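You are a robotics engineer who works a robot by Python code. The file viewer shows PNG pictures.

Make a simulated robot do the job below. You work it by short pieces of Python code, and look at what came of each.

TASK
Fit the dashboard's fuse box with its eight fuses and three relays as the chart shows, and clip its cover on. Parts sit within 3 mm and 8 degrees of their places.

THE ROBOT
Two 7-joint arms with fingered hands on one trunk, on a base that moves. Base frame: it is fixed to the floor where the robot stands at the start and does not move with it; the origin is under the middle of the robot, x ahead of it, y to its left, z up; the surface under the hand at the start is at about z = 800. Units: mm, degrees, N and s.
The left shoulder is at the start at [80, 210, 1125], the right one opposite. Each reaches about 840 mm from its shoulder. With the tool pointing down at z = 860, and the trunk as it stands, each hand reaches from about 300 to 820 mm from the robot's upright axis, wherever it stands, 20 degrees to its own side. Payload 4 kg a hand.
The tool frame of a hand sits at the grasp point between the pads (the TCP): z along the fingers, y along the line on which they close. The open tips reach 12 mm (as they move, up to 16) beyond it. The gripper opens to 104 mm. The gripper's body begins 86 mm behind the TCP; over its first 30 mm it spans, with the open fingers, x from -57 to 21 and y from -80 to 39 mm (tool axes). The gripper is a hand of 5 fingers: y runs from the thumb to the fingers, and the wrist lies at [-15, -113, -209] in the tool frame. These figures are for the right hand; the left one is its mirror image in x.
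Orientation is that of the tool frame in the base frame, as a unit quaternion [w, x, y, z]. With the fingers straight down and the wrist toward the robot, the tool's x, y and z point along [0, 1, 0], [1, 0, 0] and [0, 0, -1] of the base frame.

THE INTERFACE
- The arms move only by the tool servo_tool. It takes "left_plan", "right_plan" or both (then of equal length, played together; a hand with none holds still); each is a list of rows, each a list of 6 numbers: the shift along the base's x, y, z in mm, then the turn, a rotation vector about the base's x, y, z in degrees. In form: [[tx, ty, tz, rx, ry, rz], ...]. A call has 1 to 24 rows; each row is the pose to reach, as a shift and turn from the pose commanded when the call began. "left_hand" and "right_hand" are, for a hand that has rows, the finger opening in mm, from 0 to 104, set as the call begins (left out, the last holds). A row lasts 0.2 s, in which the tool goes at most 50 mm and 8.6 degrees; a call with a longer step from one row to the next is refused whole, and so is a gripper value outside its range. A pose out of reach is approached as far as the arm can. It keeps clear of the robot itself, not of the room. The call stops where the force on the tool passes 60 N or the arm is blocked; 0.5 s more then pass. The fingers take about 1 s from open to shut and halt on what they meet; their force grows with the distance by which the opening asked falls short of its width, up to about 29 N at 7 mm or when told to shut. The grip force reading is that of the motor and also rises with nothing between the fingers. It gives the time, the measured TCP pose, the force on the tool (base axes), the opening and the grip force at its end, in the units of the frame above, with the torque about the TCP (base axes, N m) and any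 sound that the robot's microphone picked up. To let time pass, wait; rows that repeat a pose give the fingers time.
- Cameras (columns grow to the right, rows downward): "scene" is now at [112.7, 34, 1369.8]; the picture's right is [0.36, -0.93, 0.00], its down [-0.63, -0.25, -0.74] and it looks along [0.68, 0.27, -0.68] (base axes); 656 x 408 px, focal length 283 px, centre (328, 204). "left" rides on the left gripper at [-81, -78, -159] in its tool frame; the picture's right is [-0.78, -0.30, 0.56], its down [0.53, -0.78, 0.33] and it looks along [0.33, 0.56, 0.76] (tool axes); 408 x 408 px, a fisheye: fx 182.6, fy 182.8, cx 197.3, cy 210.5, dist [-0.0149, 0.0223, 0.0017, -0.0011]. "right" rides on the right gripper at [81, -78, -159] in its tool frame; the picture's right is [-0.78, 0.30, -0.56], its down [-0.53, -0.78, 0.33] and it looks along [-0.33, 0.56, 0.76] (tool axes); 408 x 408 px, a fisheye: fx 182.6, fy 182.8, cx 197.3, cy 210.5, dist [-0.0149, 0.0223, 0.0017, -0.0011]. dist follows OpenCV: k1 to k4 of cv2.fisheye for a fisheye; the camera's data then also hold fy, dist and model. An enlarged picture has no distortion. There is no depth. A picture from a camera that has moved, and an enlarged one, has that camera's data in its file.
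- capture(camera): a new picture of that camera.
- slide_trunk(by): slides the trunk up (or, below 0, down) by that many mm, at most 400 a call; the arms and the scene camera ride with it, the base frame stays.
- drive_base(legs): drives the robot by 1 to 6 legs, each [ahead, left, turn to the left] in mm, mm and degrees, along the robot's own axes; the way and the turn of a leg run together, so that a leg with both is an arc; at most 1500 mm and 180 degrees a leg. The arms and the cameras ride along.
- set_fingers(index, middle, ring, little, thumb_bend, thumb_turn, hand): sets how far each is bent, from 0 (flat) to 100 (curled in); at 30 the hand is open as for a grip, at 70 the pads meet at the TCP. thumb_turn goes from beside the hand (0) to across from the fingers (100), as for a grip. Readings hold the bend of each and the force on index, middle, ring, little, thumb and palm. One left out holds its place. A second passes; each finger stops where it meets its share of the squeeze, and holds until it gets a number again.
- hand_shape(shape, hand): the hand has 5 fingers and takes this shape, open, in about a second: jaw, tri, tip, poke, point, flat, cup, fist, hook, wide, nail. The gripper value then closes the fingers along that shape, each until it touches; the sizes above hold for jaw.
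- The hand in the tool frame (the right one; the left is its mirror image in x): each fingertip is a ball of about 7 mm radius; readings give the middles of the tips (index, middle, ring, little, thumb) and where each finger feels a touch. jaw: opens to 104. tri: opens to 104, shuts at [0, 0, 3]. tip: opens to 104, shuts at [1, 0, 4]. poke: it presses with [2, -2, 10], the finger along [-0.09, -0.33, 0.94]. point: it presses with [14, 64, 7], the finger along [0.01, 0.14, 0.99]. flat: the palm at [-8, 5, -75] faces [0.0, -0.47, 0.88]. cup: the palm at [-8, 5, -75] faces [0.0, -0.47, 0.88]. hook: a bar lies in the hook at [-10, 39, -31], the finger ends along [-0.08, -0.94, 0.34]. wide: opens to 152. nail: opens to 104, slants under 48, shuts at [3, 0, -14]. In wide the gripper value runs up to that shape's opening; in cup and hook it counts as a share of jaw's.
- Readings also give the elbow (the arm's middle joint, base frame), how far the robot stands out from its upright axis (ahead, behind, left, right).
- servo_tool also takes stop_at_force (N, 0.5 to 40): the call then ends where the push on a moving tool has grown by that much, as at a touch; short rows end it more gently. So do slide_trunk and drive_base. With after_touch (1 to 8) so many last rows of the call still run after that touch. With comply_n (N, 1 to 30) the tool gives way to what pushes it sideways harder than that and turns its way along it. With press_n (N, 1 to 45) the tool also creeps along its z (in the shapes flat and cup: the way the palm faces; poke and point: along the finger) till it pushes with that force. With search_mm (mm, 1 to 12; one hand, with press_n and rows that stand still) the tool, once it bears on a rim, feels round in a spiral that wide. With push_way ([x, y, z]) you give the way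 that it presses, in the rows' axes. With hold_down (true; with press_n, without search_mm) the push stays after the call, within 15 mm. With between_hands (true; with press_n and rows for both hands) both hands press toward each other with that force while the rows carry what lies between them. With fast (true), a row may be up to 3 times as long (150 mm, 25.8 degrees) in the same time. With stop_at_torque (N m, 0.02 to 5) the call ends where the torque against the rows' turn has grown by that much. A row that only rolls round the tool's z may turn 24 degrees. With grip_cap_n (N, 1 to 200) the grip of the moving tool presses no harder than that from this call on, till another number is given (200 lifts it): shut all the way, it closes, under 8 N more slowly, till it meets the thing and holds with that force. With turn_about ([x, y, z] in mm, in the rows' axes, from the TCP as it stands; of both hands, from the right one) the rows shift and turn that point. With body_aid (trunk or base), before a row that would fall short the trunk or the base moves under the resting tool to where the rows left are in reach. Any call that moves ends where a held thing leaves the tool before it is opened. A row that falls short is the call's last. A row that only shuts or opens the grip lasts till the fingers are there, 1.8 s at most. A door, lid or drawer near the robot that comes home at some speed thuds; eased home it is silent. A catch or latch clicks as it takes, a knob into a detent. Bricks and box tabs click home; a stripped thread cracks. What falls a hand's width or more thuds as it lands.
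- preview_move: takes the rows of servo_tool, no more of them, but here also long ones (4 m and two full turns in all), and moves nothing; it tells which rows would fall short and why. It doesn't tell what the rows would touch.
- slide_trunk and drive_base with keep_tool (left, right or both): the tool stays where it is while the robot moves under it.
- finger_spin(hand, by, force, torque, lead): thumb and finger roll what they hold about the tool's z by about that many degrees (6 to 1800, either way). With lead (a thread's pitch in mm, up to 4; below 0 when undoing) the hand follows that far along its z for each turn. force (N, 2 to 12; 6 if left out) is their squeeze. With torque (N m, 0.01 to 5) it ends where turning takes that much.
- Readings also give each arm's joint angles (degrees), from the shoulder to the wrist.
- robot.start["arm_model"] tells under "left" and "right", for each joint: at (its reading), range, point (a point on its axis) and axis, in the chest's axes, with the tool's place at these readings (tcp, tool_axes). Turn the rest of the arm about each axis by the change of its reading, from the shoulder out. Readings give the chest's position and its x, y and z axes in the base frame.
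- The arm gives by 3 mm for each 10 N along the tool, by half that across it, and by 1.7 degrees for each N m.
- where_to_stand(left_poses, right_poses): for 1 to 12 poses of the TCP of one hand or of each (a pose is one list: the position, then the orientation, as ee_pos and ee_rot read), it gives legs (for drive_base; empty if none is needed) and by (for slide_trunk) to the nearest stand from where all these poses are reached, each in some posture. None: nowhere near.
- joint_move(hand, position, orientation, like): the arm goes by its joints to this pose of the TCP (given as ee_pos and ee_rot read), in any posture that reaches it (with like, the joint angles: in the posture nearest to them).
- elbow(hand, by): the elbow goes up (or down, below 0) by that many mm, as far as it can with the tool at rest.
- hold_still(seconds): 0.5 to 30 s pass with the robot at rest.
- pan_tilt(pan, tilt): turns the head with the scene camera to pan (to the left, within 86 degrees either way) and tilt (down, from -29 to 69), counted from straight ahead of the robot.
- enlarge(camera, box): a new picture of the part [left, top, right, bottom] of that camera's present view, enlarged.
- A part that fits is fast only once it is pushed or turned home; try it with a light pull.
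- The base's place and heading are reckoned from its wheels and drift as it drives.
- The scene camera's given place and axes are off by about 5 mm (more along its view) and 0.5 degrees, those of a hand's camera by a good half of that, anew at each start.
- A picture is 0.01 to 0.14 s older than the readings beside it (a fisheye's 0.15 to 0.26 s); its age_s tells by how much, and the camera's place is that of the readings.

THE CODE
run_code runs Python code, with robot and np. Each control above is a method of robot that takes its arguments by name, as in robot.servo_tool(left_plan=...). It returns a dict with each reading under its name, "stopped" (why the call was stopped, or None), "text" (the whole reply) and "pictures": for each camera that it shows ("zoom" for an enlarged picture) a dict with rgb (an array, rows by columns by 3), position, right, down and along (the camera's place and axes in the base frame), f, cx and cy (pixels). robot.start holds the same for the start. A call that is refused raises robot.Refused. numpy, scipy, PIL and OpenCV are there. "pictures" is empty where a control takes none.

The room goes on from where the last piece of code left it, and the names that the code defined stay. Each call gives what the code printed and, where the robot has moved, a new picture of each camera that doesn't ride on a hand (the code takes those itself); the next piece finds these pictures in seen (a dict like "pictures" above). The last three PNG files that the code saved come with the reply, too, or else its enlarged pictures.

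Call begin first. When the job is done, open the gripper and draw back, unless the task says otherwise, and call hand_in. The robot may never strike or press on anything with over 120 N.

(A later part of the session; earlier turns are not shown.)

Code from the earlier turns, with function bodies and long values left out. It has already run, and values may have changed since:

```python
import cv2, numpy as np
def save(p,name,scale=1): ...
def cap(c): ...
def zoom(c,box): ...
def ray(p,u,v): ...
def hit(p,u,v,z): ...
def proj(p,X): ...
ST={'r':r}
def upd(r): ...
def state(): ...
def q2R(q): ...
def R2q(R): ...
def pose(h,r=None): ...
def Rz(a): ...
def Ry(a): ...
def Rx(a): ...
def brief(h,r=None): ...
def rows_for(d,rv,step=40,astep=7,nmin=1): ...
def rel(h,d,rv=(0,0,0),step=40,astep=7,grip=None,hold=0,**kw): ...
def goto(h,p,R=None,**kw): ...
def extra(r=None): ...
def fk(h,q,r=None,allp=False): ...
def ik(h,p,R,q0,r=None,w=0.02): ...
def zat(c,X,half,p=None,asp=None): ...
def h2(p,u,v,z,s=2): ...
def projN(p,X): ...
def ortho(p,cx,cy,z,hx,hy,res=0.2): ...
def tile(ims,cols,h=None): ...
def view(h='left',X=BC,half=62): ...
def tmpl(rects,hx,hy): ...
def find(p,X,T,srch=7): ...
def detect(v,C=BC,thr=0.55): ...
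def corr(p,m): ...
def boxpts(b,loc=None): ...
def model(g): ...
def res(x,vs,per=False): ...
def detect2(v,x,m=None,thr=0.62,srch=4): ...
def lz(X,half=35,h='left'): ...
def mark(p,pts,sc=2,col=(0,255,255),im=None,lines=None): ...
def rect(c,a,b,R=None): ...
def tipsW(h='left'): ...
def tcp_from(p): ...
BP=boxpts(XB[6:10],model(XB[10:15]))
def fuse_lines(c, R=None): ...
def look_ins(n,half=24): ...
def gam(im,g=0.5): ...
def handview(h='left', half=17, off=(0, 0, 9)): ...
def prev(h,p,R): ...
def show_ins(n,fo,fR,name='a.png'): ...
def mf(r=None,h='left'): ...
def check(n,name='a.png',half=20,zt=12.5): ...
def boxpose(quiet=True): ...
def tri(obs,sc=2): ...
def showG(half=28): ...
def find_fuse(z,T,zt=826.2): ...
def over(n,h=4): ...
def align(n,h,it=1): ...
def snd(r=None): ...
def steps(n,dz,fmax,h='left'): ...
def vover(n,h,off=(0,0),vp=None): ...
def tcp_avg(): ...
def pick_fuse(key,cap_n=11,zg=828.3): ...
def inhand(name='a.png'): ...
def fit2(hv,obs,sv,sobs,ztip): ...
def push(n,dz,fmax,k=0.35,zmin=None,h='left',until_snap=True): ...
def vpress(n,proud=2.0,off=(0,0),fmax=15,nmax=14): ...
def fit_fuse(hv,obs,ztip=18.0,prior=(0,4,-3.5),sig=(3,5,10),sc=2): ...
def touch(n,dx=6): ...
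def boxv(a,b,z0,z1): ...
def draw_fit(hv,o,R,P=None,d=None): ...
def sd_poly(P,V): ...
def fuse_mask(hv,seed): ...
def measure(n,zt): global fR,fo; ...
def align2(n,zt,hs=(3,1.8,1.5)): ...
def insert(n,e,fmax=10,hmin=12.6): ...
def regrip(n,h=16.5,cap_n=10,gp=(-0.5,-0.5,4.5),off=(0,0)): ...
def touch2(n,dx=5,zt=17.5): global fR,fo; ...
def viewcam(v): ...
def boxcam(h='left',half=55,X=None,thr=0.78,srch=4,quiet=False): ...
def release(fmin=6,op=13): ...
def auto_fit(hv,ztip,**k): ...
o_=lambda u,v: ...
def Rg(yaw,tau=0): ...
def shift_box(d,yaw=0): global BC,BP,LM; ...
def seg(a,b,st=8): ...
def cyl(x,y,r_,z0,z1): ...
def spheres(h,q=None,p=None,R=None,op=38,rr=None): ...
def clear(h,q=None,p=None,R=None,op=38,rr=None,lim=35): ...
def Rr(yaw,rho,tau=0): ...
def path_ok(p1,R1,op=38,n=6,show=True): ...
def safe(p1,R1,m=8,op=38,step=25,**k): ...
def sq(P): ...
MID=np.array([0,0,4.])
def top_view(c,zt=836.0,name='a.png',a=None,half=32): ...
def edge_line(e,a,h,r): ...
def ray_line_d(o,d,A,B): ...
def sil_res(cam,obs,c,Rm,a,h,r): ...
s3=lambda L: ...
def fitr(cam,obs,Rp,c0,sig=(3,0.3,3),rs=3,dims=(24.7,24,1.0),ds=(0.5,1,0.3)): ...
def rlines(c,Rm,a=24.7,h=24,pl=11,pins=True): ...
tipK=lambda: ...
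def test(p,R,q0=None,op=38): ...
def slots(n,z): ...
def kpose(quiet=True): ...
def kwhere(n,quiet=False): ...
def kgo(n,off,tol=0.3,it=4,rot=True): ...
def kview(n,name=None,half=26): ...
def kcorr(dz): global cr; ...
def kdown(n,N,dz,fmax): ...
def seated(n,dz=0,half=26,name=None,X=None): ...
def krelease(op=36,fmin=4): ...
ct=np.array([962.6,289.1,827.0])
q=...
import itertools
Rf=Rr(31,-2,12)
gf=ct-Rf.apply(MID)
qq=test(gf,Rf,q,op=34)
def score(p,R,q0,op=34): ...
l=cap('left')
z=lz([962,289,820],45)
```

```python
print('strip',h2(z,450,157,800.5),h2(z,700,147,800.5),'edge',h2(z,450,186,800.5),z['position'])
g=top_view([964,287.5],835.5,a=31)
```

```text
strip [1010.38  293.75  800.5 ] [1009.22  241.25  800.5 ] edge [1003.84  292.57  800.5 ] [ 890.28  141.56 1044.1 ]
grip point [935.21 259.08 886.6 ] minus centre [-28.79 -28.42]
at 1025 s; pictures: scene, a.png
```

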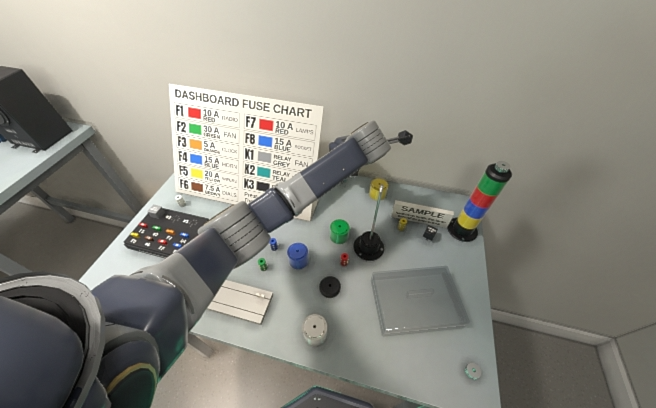

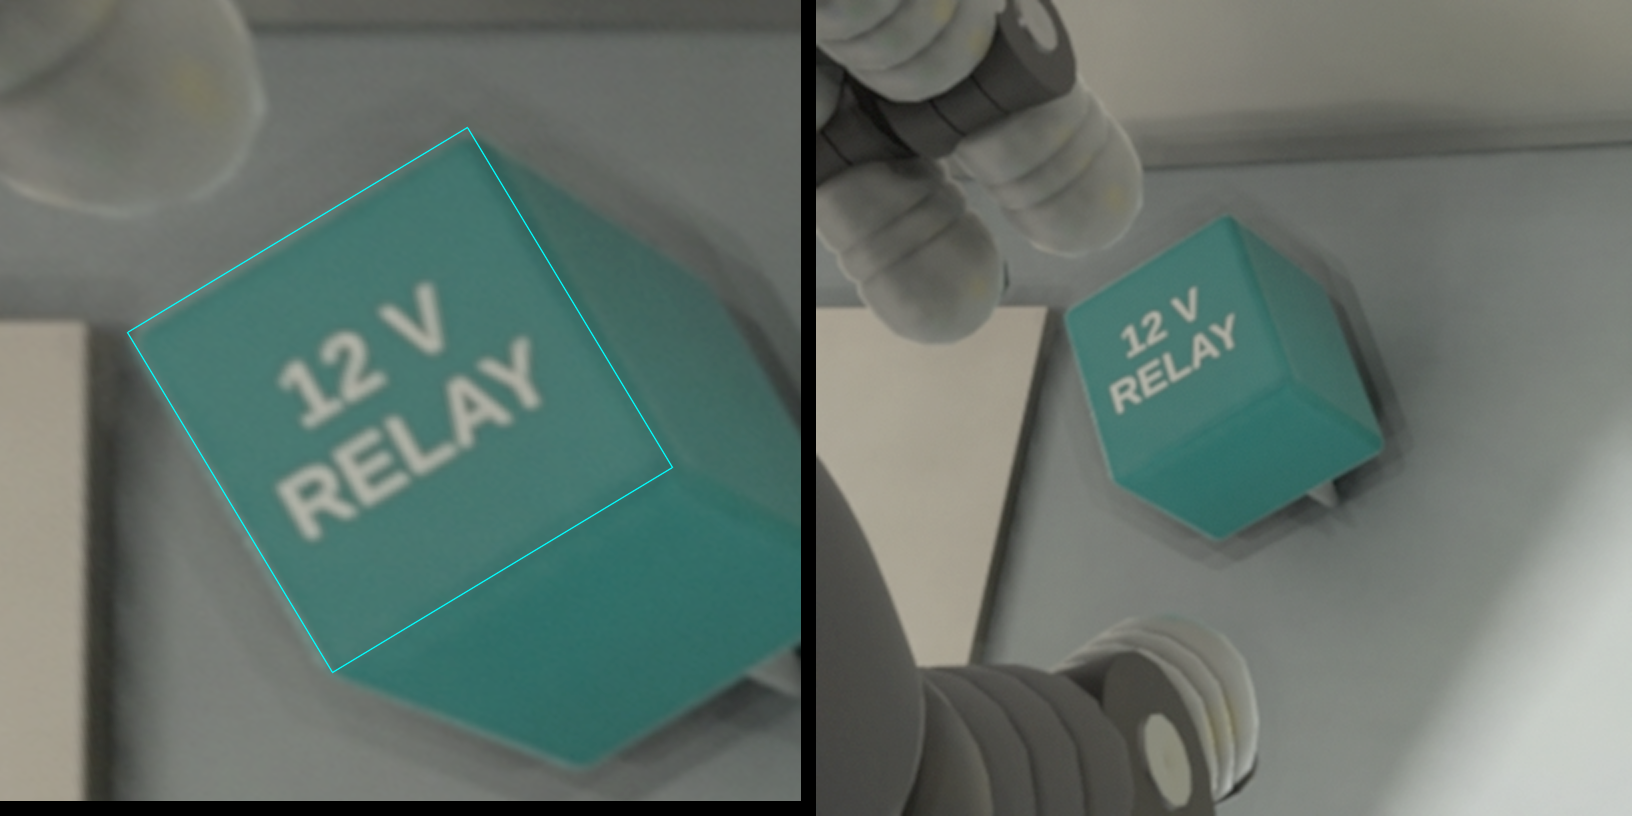

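```python
print(ST['r']['left_fingertips'])
ct=np.array([963.8,287.2,827.0]); Rf=Rr(31,0,9); GP=np.array([0.3,-1.0,4])
gf=ct-Rf.apply(GP); print(gf); test(gf,Rf,None,op=34)
safe(gf+[-12,-12,38],Rr(31,0,8),op=34,m=5,stop_at_force=5)
safe(gf+[-2,-1,22],Rf,op=34,m=-2,stop_at_force=4,step=5)
g=top_view(ct,835.5,a=31)
```

```text
[[-9.2, 23.6, 4.7], [8.6, 24.1, 4.1], [26.4, -7.0, -54.6], [36.8, -8.2, -61.4], [0.2, -25.9, 2.6]]
[964.26 287.13 831.11]
[  2.  59. -52.  39.  -0. -65.  70.] 0 elbow [ 573.  377. 1029.] [(-3, 'fing', 'wall'), (5, 'palm', 'wall'), (27, 'neck', 'chart'), (33, 'palm', 'chart')]
  path [(8, 'fing', 'wall'), (11, 'fing', 'wall'), (14, 'fing', 'wall')]
left pos [952.6 274.  868.6] rot [ 1.97 -7.55 31.12] F [-0.8 -0.4 -0.5] w 34.8 gf 0.1 stop None
  now [(9, 'fing', 'wall'), (18, 'palm', 'wall'), (27, 'palm', 'chart'), (27, 'wrist', 'rod')] [573.9, 384.5, 1034.3] []
  path [(-1, 'fing', 'wall'), (0, 'fing', 'wall'), (3, 'fing', 'wall')]
left pos [964.4 289.1 853.3] rot [ 2.71 -8.45 30.54] F [ 0.4 -0.1 -0.4] w 34.8 gf 0.1 stop None
  now [(-2, 'fing', 'wall'), (7, 'palm', 'wall'), (25, 'neck', 'chart'), (25, 'palm', 'chart')] [573.9, 384.5, 1034.3] []
grip point [964.6  288.16 850.18] minus centre [0.8  0.96]
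at 1029 s; pictures: scene, a.png
```

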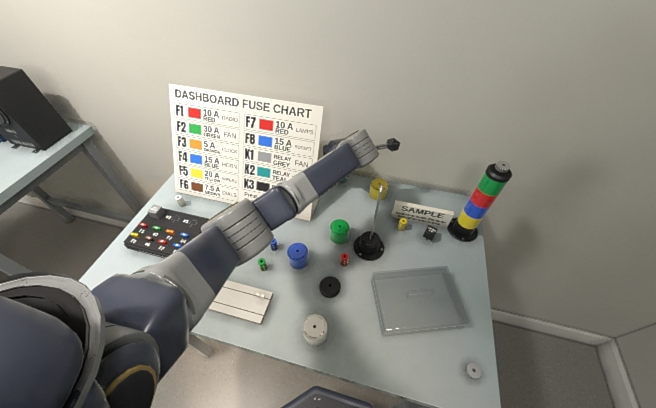

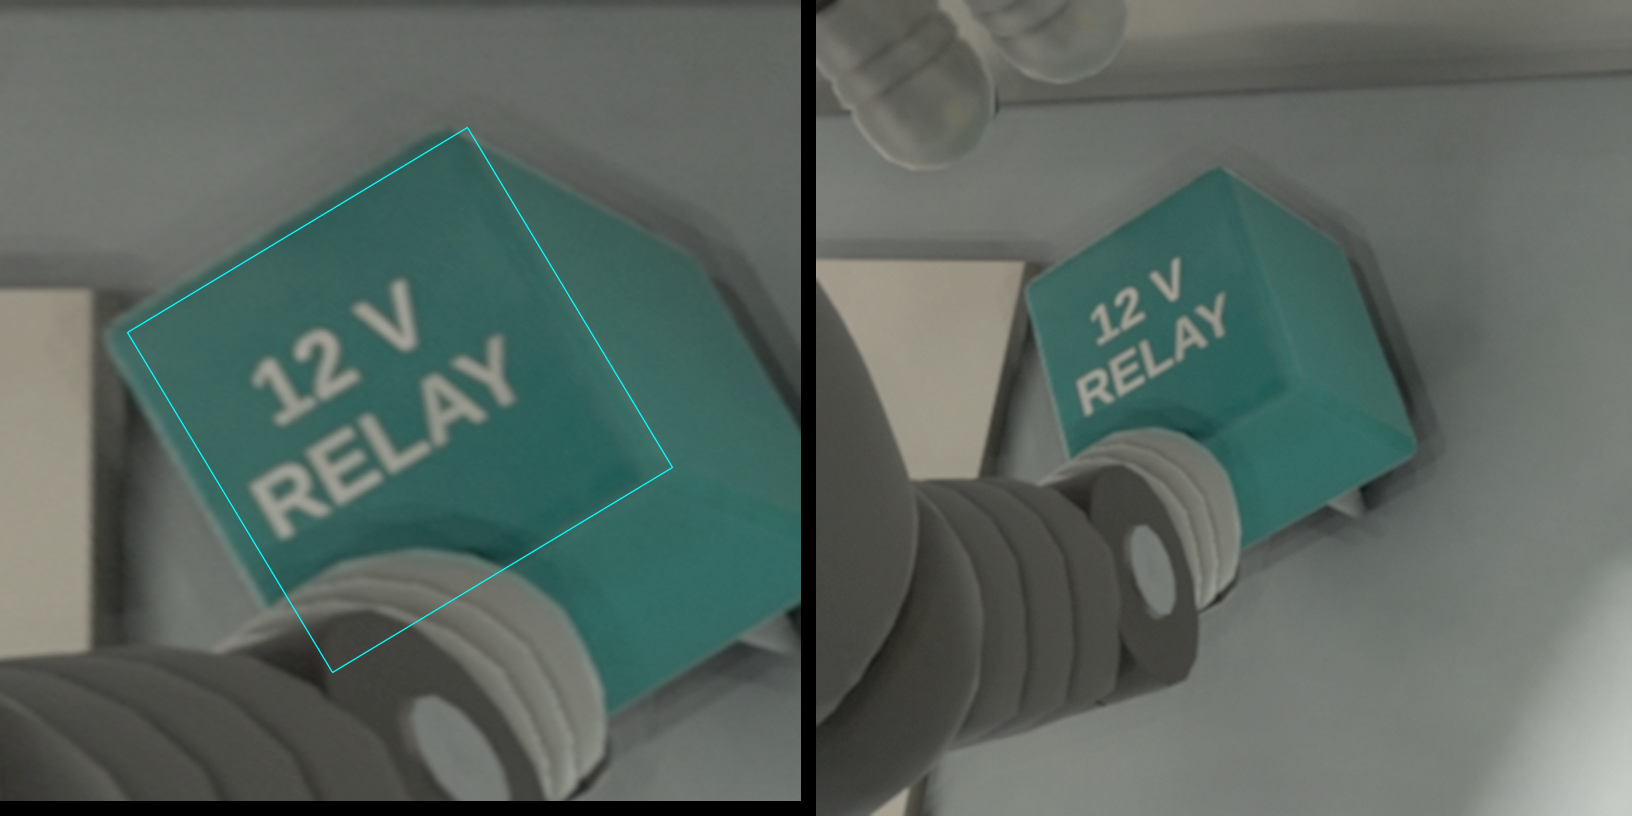

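```python
r=rel('left',[0.2,0.6,-23.2],step=3,hold=2,stop_at_force=3); brief('left'); print(r['left_finger forces'],snd(r))
g=top_view([963.9,288.7,827],835.5,a=31)
```

```text
left pos [964.4 288.1 829.8] rot [ 2.79 -8.54 30.53] F [ 0.5  0.6 -0.5] w 34.8 gf 0.1 stop None
[0.1, 0.1, 0.0, 0.0, 0.0, 0.1] []
grip point [963.8  288.4  825.87] minus centre [-0.1 -0.3]
at 1031 s; pictures: scene, a.png
```

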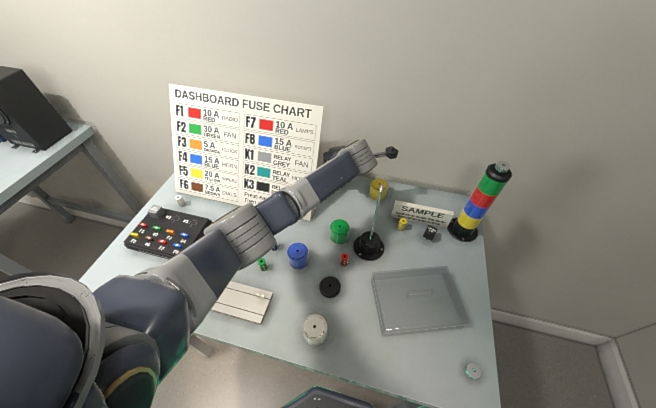

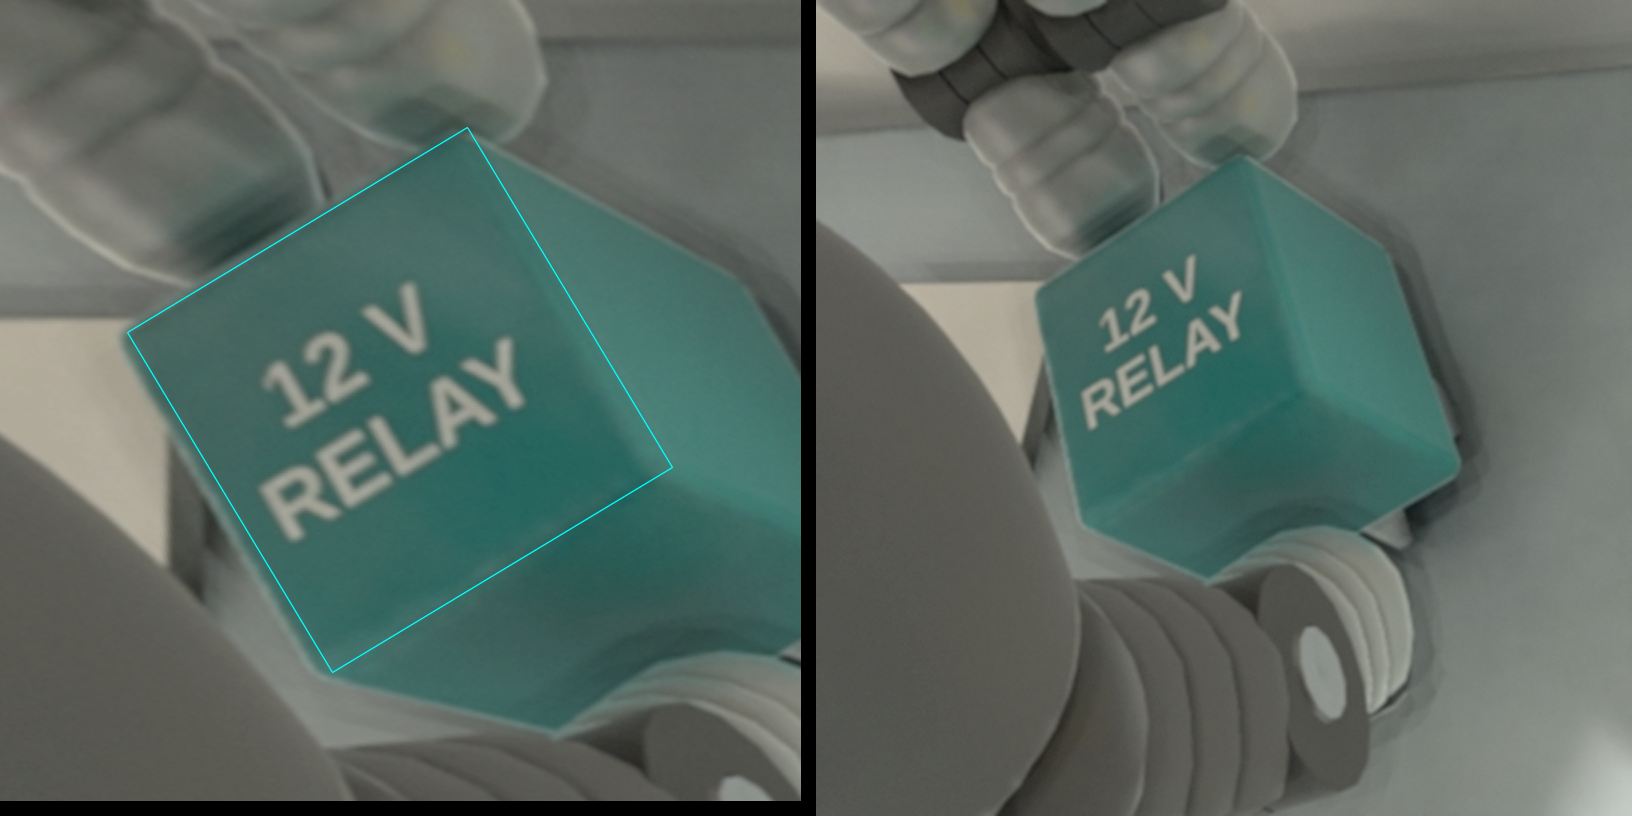

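```python
r=rel('left',[0.5,0.5,0.8],hold=1)
r=rel('left',[0,0,0],grip=0,grip_cap_n=7,hold=8); brief('left'); print(r['left_finger forces'],r['left_fingertips'],r['left_touch'],snd(r))
r=rel('left',[0,0,0],grip=0,grip_cap_n=10,hold=3)
r=rel('left',[-3,-2,16],step=4,hold=2); brief('left'); print(r['left_finger forces'],r['left_fingertips'],snd(r))
state(); zt=handview(half=25,off=(-1,-1,9)); zg=dict(zt); zg['rgb']=gam(zt['rgb'],0.7)
Rup=pose('left')[1].inv()*Rz(31); c0=np.array([0.3,-1.9,4])+Rup.apply([0,0,9])
save(mark(zg,[],sc=3,lines=rlines(c0,Rup,25.2,24)),'a.png')
```

```text
left pos [965.5 288.4 830.9] rot [ 2.71 -8.62 30.69] F [ 0.6 -0.4 -0.1] w 23.7 gf 6.6 stop None
[3.1, 2.6, 0.0, 0.0, 5.8, 0.0] [[-9.5, 16.8, 3.8], [8.3, 16.4, 3.8], [25.2, -4.9, -66.3], [36.8, -6.3, -70.8], [0.5, -20.0, 2.5]] [[-9.1, 11.7, 3.0], [8.0, 11.6, 3.7], None, None, [-0.7, -13.4, 2.8]] []
left pos [962.4 286.8 845.7] rot [ 2.71 -8.45 30.69] F [-0.5  0.6 -0.3] w 19.4 gf 9.6 stop None
[4.4, 4.4, 0.0, 0.0, 8.7, 0.1] [[-7.9, 16.9, 4.0], [9.1, 15.8, 3.5], [25.3, -4.1, -65.9], [37.5, -4.8, -71.0], [-0.1, -20.0, 3.0]] []
at 1037 s; pictures: scene, a.png
```

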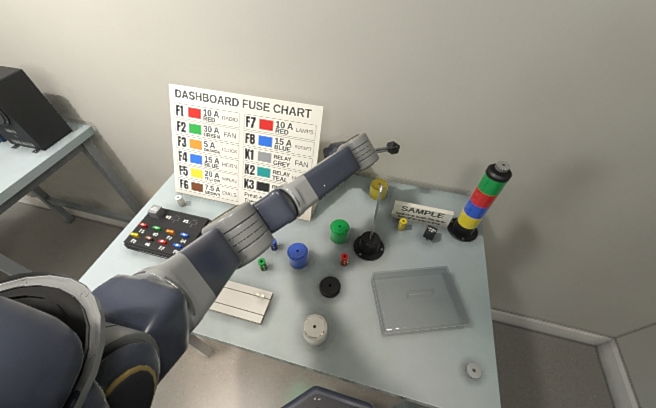

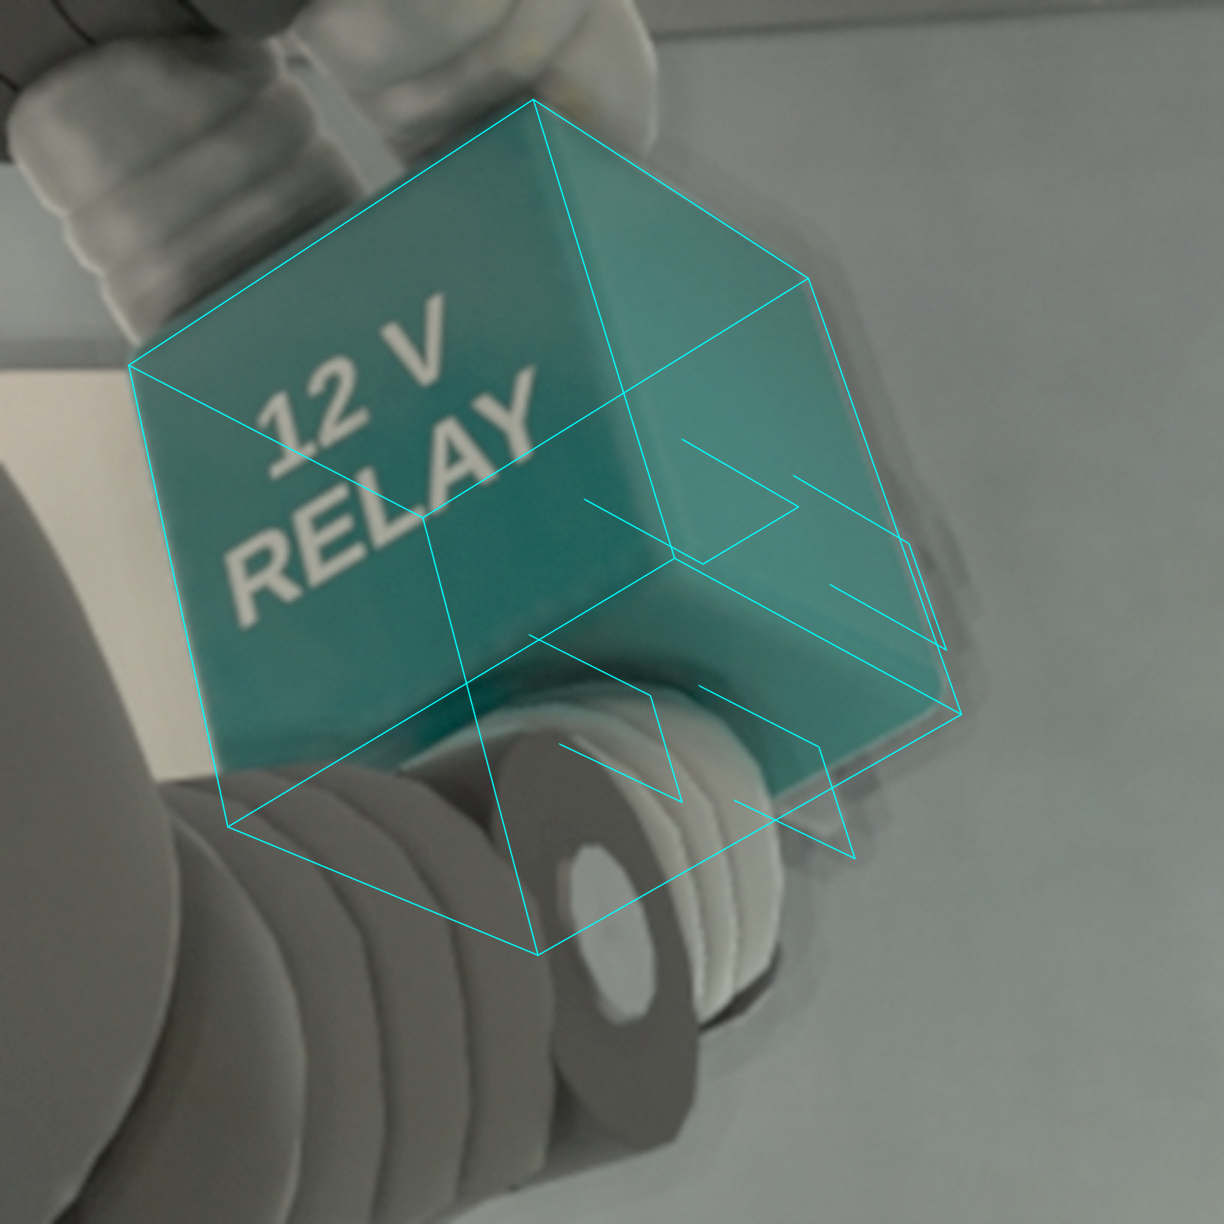

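```python
safe([950,274,870],Rr(31,0,8),op=25,m=-3,stop_at_force=6)
for p,R in (([935,259,892],Rr(31,-2,7)),([930,246,925],Rr(28,-2,10)),([930,245,965],Rr(28,-2,12)),([925,244,1010],Rr(28,-2,12)),([870,260,1035],Rr(26,0,14)),([790,310,1035],Rr(20,0,15)),([680,440,1010],Rr(10,0,12)),([660,600,960],Rr(0,0,9)),([683,673,905],Rr(0,0,9))):
    safe(p,R,op=25,m=12)
print(ST['r']['left_finger forces'])
state(); zt=handview(half=25,off=(-1,-1,9)); zg=dict(zt); zg['rgb']=gam(zt['rgb'],0.7)
save(mark(zg,[],sc=3),'a.png')
```

```text
path [(5, 'fing', 'wall'), (7, 'fing', 'wall'), (8, 'fing', 'wall')]
left pos [950.7 274.  870. ] rot [ 2.22 -8.13 31.11] F [-0.5  0.2  0.3] w 19.4 gf 10.1 stop None
  now [(17, 'fing', 'wall'), (21, 'palm', 'wall'), (22, 'wrist', 'rod'), (28, 'palm', 'chart')] [572.2, 386.9, 1031.6] []
  path [(17, 'fing', 'wall'), (19, 'fing', 'wall'), (21, 'fing', 'wall')]
left pos [934.3 257.4 892.2] rot [-0.16 -7.38 30.77] F [0.6 0.5 0.2] w 20.1 gf 10.1 stop None
  now [(21, 'wrist', 'rod'), (29, 'fore', 'rod'), (29, 'palm', 'chart'), (32, 'fing', 'wall')] [570.7, 391.4, 1026.4] []
  path [(24, 'wrist', 'rod'), (24, 'wrist', 'rod'), (26, 'wrist', 'rod')]
left pos [931.1 248.1 925.1] rot [ 0.57 -9.92 28.36] F [0.2 0.9 0.3] w 20.1 gf 10.1 stop None
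  now [(30, 'wrist', 'rod'), (33, 'palm', 'chart')] [573.9, 391.3, 1033.0] []
  path [(28, 'palm', 'chart'), (28, 'palm', 'chart'), (29, 'palm', 'chart')]
left pos [929.  243.7 966.5] rot [  0.66 -12.47  28.3 ] F [-0.8 -0.2 -0.5] w 20.1 gf 10.0 stop None
  now [(33, 'palm', 'chart')] [579.2, 393.3, 1043.2] []
  path [(30, 'palm', 'chart'), (30, 'palm', 'chart'), (31, 'palm', 'chart')]
left pos [ 925.   243.1 1010.4] rot [  1.31 -12.3   27.79] F [ 0.2  0.2 -0.9] w 20.1 gf 10.4 stop None
  now [] [590.5, 391.3, 1064.0] []
  path []
left pos [ 869.4  260.  1036.1] rot [  3.03 -13.85  25.72] F [ 0.5  0.9 -1.2] w 20.1 gf 10.1 stop None
  now [] [578.2, 419.8, 1051.7] []
  path []
left pos [ 791.5  310.6 1032.4] rot [  3.02 -14.62  20.26] F [ 0.2 -0.3  0.2] w 20.1 gf 10.3 stop None
  now [] [529.7, 470.4, 1009.1] []
  path []
left pos [ 677.9  441.3 1013.2] rot [  0.81 -12.03   9.84] F [-0.1 -0.4  0.4] w 19.6 gf 10.3 stop None
  now [] [374.2, 509.4, 946.4] []
  path []
left pos [660.8 597.2 960.6] rot [-0.32 -9.08  0.  ] F [-0.9 -0.4 -1. ] w 19.6 gf 9.4 stop None
  now [] [320.5, 515.5, 938.8] []
  path []
left pos [681.6 674.6 901.9] rot [ 0.   -8.92 -0.16] F [-0.5 -0.6  0.4] w 19.6 gf 10.1 stop None
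  now [] [327.0, 528.2, 946.9] []
[4.3, 4.1, 0.1, 0.1, 8.4, 0.1]
at 1051 s; pictures: scene, a.png
```

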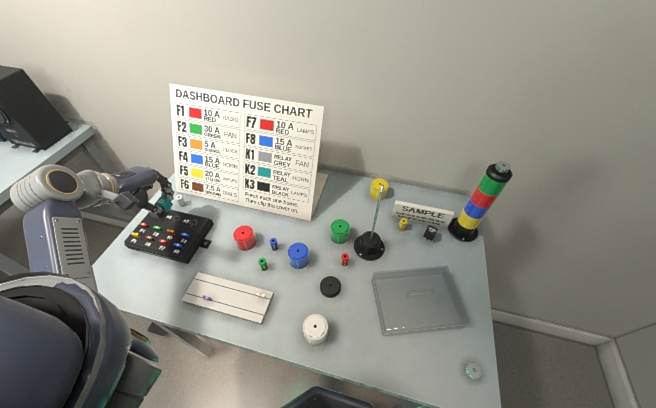

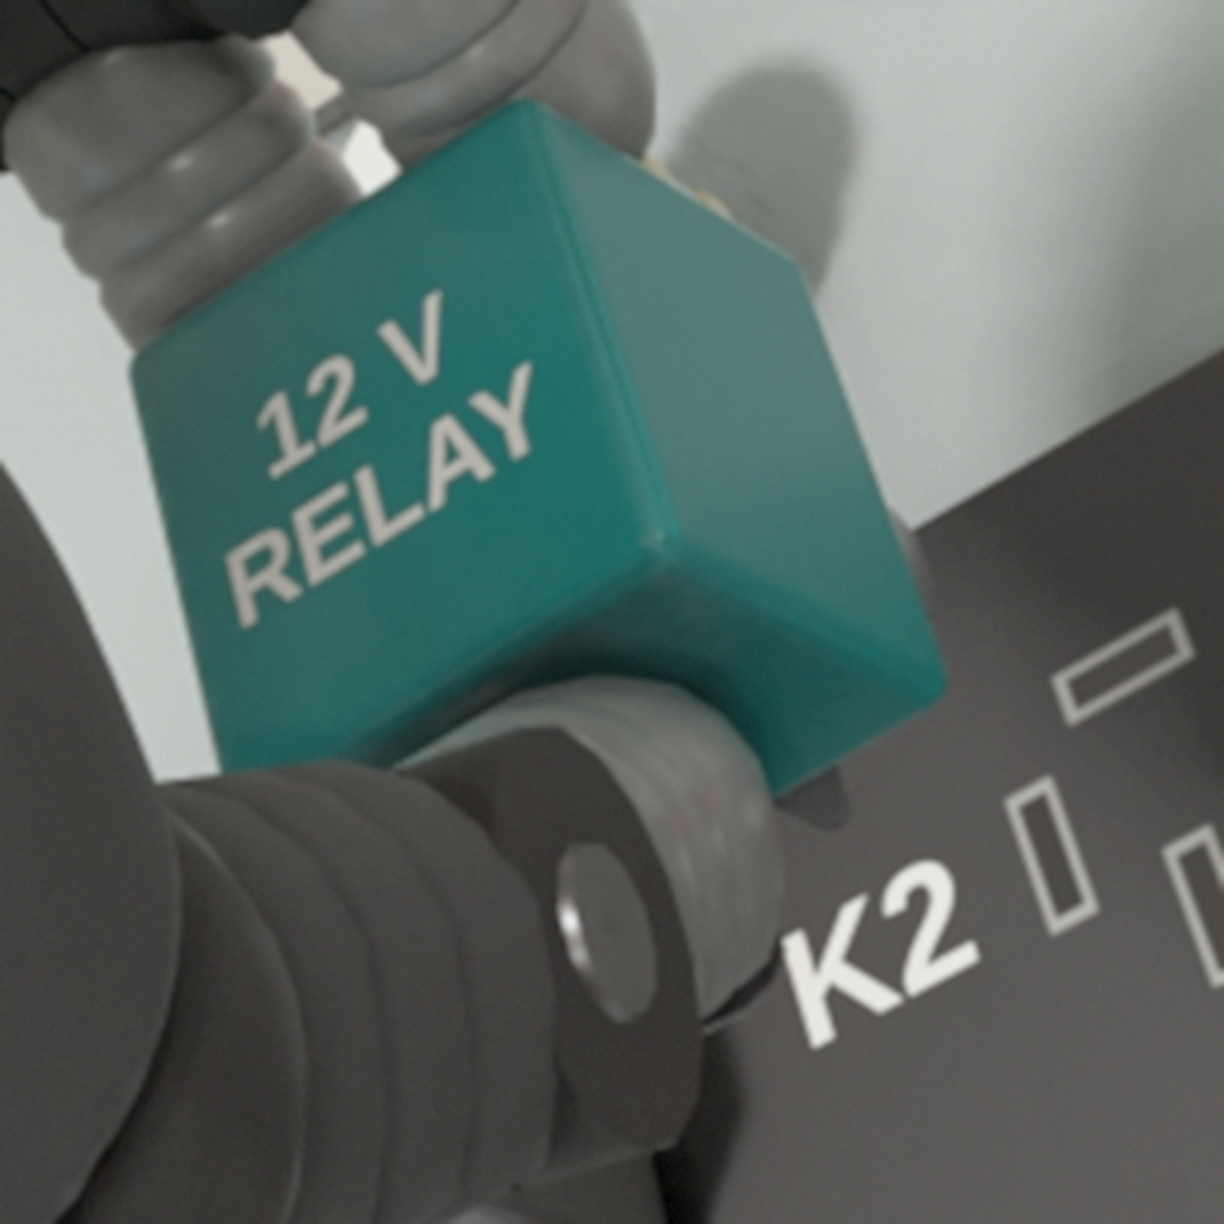

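```python
from scipy.ndimage import map_coordinates, gaussian_filter
def refine(cam,obs,chan,w=2.5):
    I=gaussian_filter(chan(cam['rgb'].astype(np.float32)),0.7); out=[]
    for e,uvs in obs:
        a,b=np.array(uvs[0]),np.array(uvs[-1]); d=(b-a)/np.linalg.norm(b-a); n=np.array([-d[1],d[0]]); L=[]
        for s in np.linspace(0,1,10):
            P=a+(b-a)*s; ts=np.arange(-w,w+.01,0.1)
            pr=sum(map_coordinates(I,[P[1]+ts*n[1]+k*d[1],P[0]+ts*n[0]+k*d[0]],order=3) for k in(-2,-1,0,1,2))
            g=np.abs(np.gradient(pr)); i=g.argmax()
            if 0<i<len(ts)-1: L.append(tuple(P+ts[i]*n))
        out.append((e,L))
    return out
obs=[(((1,1,1),(1,-1,1)),s3([(170,328),(300,242),(380,190),(500,110)])),
     (((1,1,1),(-1,1,1)),s3([(135,400),(175,580),(217,760)])),
     (((1,-1,1),(1,-1,0)),s3([(555,108),(640,161),(780,254)])),
     (((1,-1,0),(-1,-1,0)),s3([(808,290),(885,500),(938,655)])),
     (((-1,-1,0),(-1,1,0)),s3([(925,708),(840,760),(785,792)]))]
Rup=Rr(0,0,9).inv(); c0=np.array([0.3,-1.9,4])+Rup.apply([0,0,9])
fitr(zt,obs,Rup,c0,sig=(3,0.5,3),dims=(25.25,24,0.8),ds=(0.15,0.15,0.2))
obs2=refine(zt,obs,lambda I:I[...,1]-I[...,0])
cr,Rrel,dm=fitr(zt,obs2,Rup,c0,sig=(3,0.5,3),dims=(25.25,24,0.8),ds=(0.15,0.15,0.2))
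save(mark(zg,[],sc=3,lines=rlines(cr,Rrel,dm[0],dm[1])),'a.png')
```

```text
c [-0.21 -0.47 -6.06] rot [-0.67 -0.28 -0.48] dims [25.35 23.89  0.85] rms 0.056884435740287856 sd [0.4  0.38 0.77 0.44 0.25 0.22 0.14 0.15 0.18]
c [-0.12 -0.51 -5.97] rot [-1.59 -0.36 -0.38] dims [25.13 24.17  0.74] rms 0.028306046675238852 sd [0.4  0.38 0.79 0.25 0.15 0.13 0.13 0.14 0.19]
at 1051 s; pictures: a.png
```

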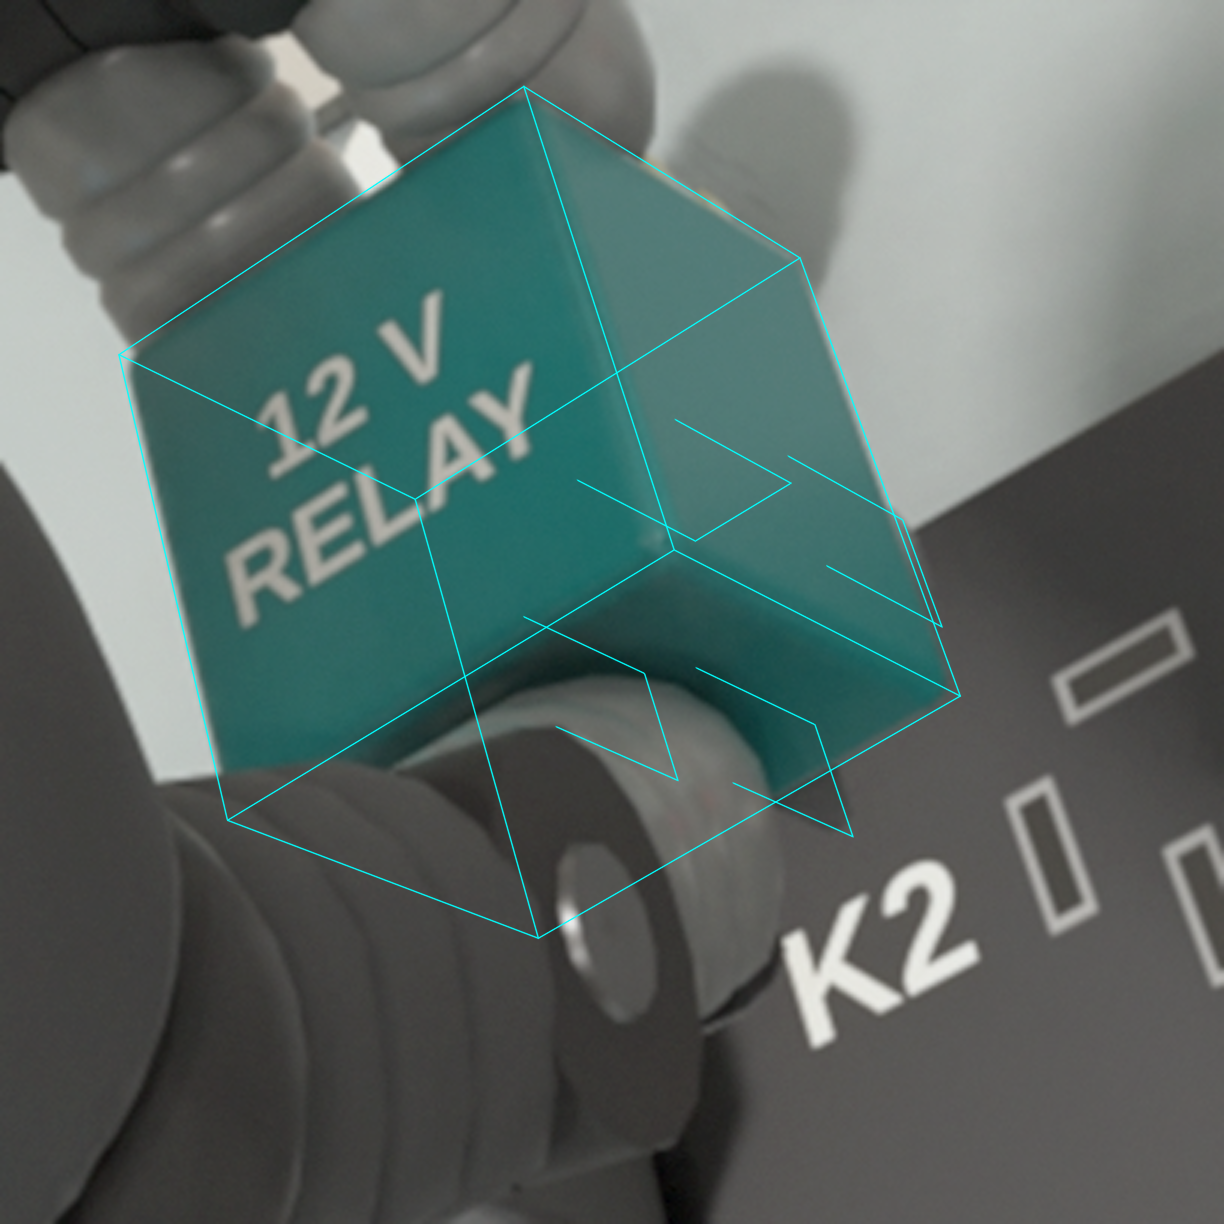

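```python
KX=BP['K2']+[-8,-24,0]; kpose(False)
def ktouch(n):
    kgo(n,[3.5,4.2,15],tol=1,it=2); kgo(n,[3.5,4.2,3.5],tol=0.6,it=2); kpose(False)
    for i in range(10):
        r=rel('left',[0,0,-0.7],hold=3); f=mf(r); e=kwhere(n,True)[0]; print(i,f,e,snd(r))
        if f[2]>1.5: break
    return e
e=ktouch('K2'); kview('K2','a.png');
```

```text
feat ['LF1', 'LF2', 'LF3', 'LF4', 'LF6', 'LF7', 'LF8', 'LK2', 'K2', 'LK3', 'K3', 'LdF1', 'LdF2', 'LdF3', 'LdF4', 'LdF6', 'LdF7', 'LdF8', 'LdK2', 'LdK3'] corr [ 2.02  1.35 -0.74 -0.03 -0.34 -0.09] res 0.13
tip-socket [-4.02  0.89 41.64] rot [-0.07 -1.66  0.29] m [ 2.04  1.42 -0.66 -0.02 -0.33 -0.09]
tip-socket [ 4.63  6.19 13.56] rot [-0.03  0.06 -0.  ] m [ 0.03  0.78 -0.68 -0.04 -0.17 -0.12]
tip-socket [ 4.23  3.11 15.45] rot [-0.1   0.06 -0.01] m [ 1.61  0.98  0.61 -0.1  -0.16 -0.05]
tip-socket [3.33 5.39 3.87] rot [-0.13  0.09 -0.03] m [ 1.63  0.18 -0.08 -0.07 -0.07 -0.03]
feat ['LF1', 'LF2', 'LF3', 'LF4', 'LF8', 'LK3', 'K3', 'LdF1', 'LdF2', 'LdF3', 'LdF4', 'LdF7', 'LdK3'] corr [ 1.36  0.15 -1.06 -0.05 -0.09 -0.11] res 0.19
0 [ 0.19 -0.02 -0.18] [3.5  3.29 2.48] []
1 [-0.13 -0.08 -0.1 ] [3.44 3.   1.57] []
2 [-0.04 -0.11  0.05] [2.43 2.53 1.14] []
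3 [-0.56  0.07  1.42] [3.14 2.55 0.97] []
4 [0.4  0.11 2.59] [3.17 2.19 0.22] []
tip-socket [3.05 2.24 0.26] rot [-0.13  0.09 -0.03] m [ 1.52  1.4   0.86 -0.06 -0.09 -0.07]
at 1066 s; pictures: scene, a.png
```

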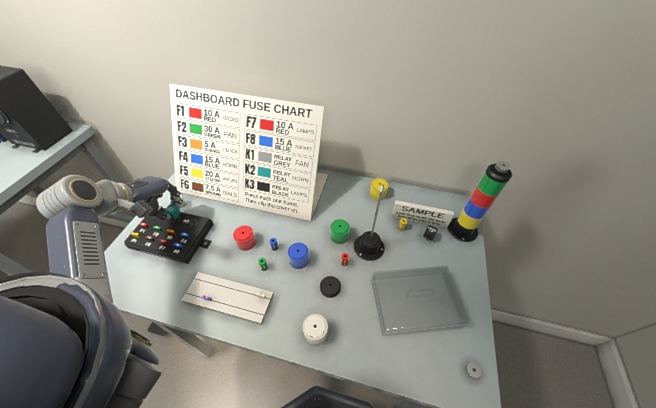

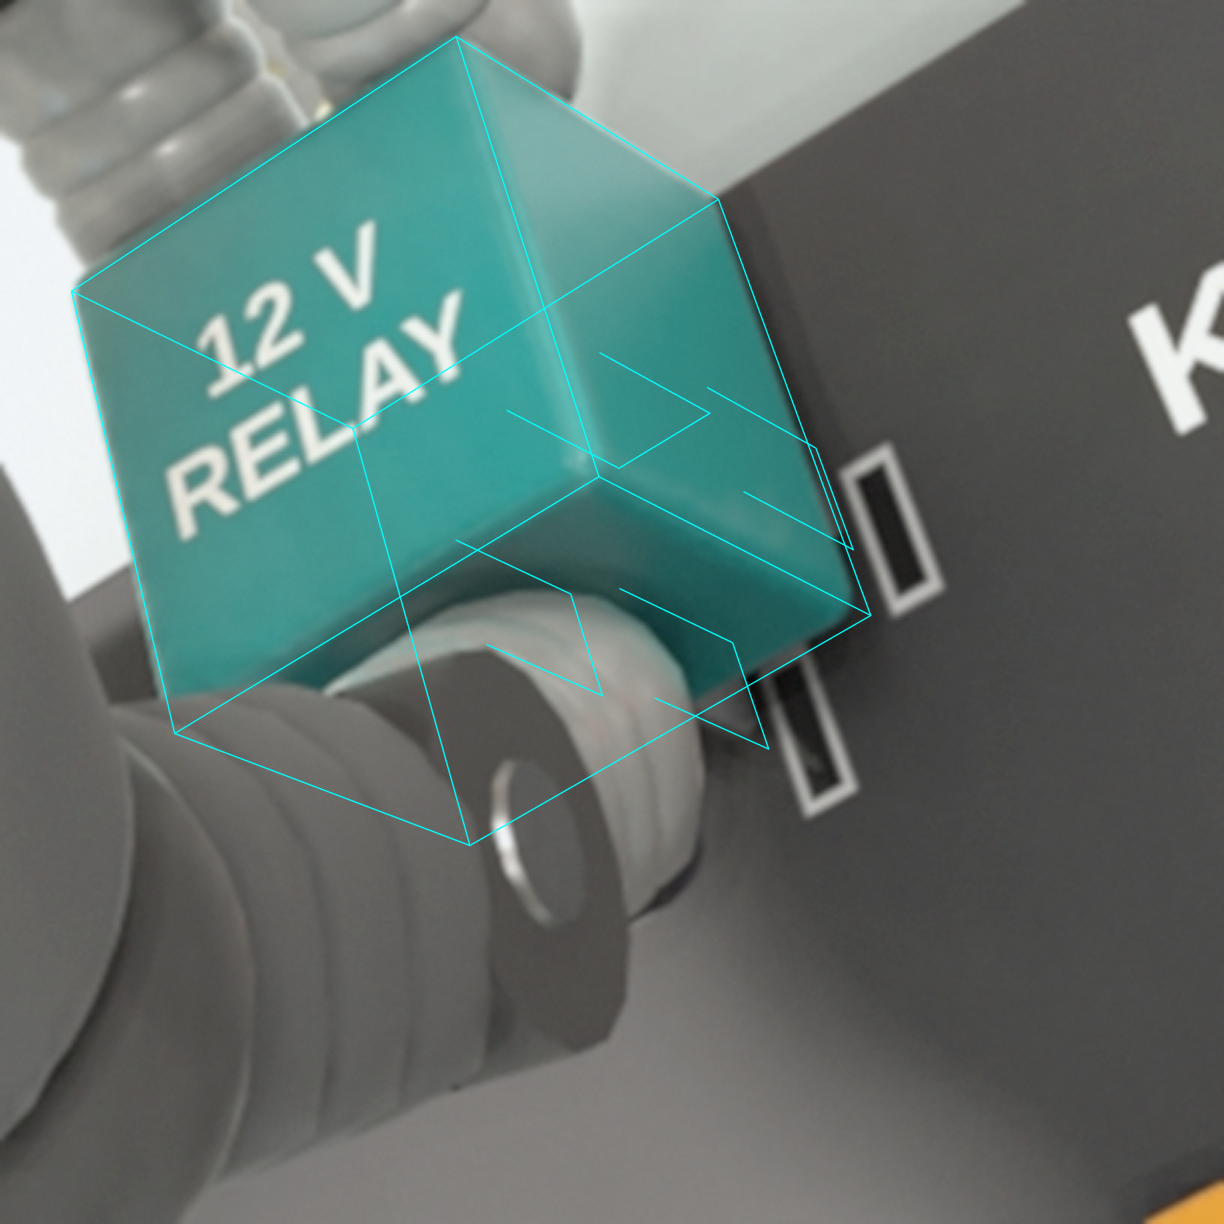

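```python
rel('left',[0,0,3.5],hold=2); kcorr(1.0)
kgo('K2',[0,0,2.2],tol=0.35,it=7,rot=False); e=kwhere('K2')[0]
im1=kview('K2')
if np.abs(e[:2]).max()<0.7: kdown('K2',8,1.0,3.5)
im2=kview('K2'); save(tile([im1,im2],2),'a.png')
```

```text
cr [ 0.33 -0.09 -4.91]
tip-socket [2.37 3.17 1.52] rot [-0.14  0.1  -0.03] m [ 1.41  0.78 -0.82 -0.13 -0.14 -0.13]
tip-socket [0.88 0.51 2.97] rot [-0.13  0.07 -0.04] m [ 1.01  0.86  0.06 -0.1  -0.16 -0.1 ]
tip-socket [0.84 0.35 2.27] rot [-0.12  0.07 -0.03] m [ 0.54  0.28 -0.17 -0.03 -0.11 -0.09]
tip-socket [-0.2  -0.09  1.62] rot [-0.15  0.14 -0.03] m [ 0.43  0.78  0.17 -0.02 -0.12 -0.11]
tip-socket [-0.2  -0.09  1.63] rot [-0.15  0.14 -0.03] m [ 0.45  0.78  0.17 -0.02 -0.12 -0.11]
tip-socket [-0.2  -0.1   1.62] rot [-0.15  0.14 -0.03] m [ 0.45  0.78  0.17 -0.02 -0.12 -0.11]
0 [-0.31  0.28 -0.28] e [-0.26 -0.31  0.95] ff 5.1 4.2 9.3 []
1 [ 0.12 -0.07 -0.5 ] e [-0.26 -0.29  0.96] ff 5.1 4.3 9.2 []
2 [ 0.38 -0.06 -0.05] e [-0.33 -0.47 -0.74] ff 4.9 4.1 9.2 []
3 [-0.42  0.37  0.46] e [-0.52 -0.61 -1.59] ff 5.0 4.2 9.2 []
4 [-0.27  0.16  1.74] e [-0.64 -0.84 -2.38] ff 5.1 4.5 9.4 []
5 [0.32 0.54 2.06] e [-0.65 -0.84 -2.4 ] ff 5.1 4.4 9.4 []
6 [0.62 0.05 2.71] e [-0.8  -0.4  -2.76] ff 5.3 4.6 9.4 []
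7 [0.48 0.35 3.7 ] e [-0.77 -0.75 -3.33] ff 5.4 4.6 9.6 []
tip-socket [-0.77 -0.75 -3.33] rot [-0.06 -0.09 -0.05] m [ 2.39  0.94  0.24 -0.08 -0.11 -0.04]
at 1085 s; pictures: scene
```

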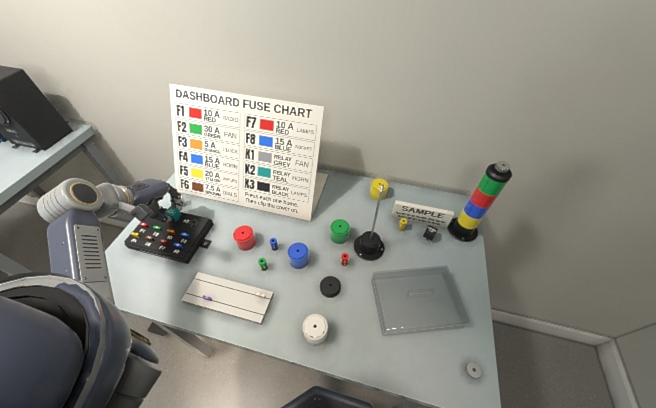

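```python
r=rel('left',[0.3,0.4,0],grip=0,grip_cap_n=18,hold=5); print(mf(r),r['left_finger forces'],r['left_fingertips'])
ok=kdown('K2',20,1.2,27)
seated('K2',name='a.png');
```

```text
[-1.21  0.22  3.04] [8.4, 8.4, 0.1, 0.0, 18.0, 0.1] [[-7.9, 16.9, 4.0], [8.4, 16.7, 4.0], [25.3, -4.1, -65.9], [37.5, -4.8, -71.0], [-0.4, -18.8, 2.8]]
0 [-0.53 -0.24  4.59] e [-0.75 -0.64 -3.95] ff 9.0 8.5 18.0 []
1 [-1.58 -0.11  5.97] e [-0.39 -0.28 -4.75] ff 8.9 8.3 19.1 []
2 [-2.23 -0.27  7.  ] e [-0.27 -0.49 -5.2 ] ff 8.9 8.4 19.4 []
3 [-1.3  -0.39  7.63] e [-0.48 -0.4  -5.96] ff 9.1 8.4 19.3 []
4 [-1.12 -0.09  9.5 ] e [-0.5  -0.96 -6.45] ff 9.1 8.8 19.6 []
5 [-1.01 -0.24 10.83] e [-0.5  -0.88 -6.95] ff 9.4 9.1 19.9 []
6 [-1.86 -0.31 12.28] e [-0.36 -0.95 -7.38] ff 9.5 9.2 20.4 []
7 [-0.58 -0.63 12.33] e [-0.71 -0.8  -7.47] ff 9.8 9.6 19.8 []
8 [-0.37  0.18 14.04] e [-0.84 -1.16 -7.76] ff 10.0 9.7 19.8 []
9 [-0.92 -0.42 15.23] e [-0.53 -0.46 -7.88] ff 10.1 8.8 19.7 []
10 [-0.23 -0.76 16.62] e [-0.84 -0.39 -8.39] ff 10.4 9.1 19.5 []
11 [-0.95 -0.9  17.79] e [-0.67 -0.01 -9.05] ff 10.6 10.4 21.4 []
12 [-1.7  -0.97 18.82] e [-0.6  -0.29 -9.21] ff 10.6 10.5 22.0 []
13 [ 0.02 -0.23 16.09] e [ -0.72   0.11 -12.78] ff 10.8 10.2 20.8 ['heard: snap']
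at 1106 s; pictures: scene, a.png
```

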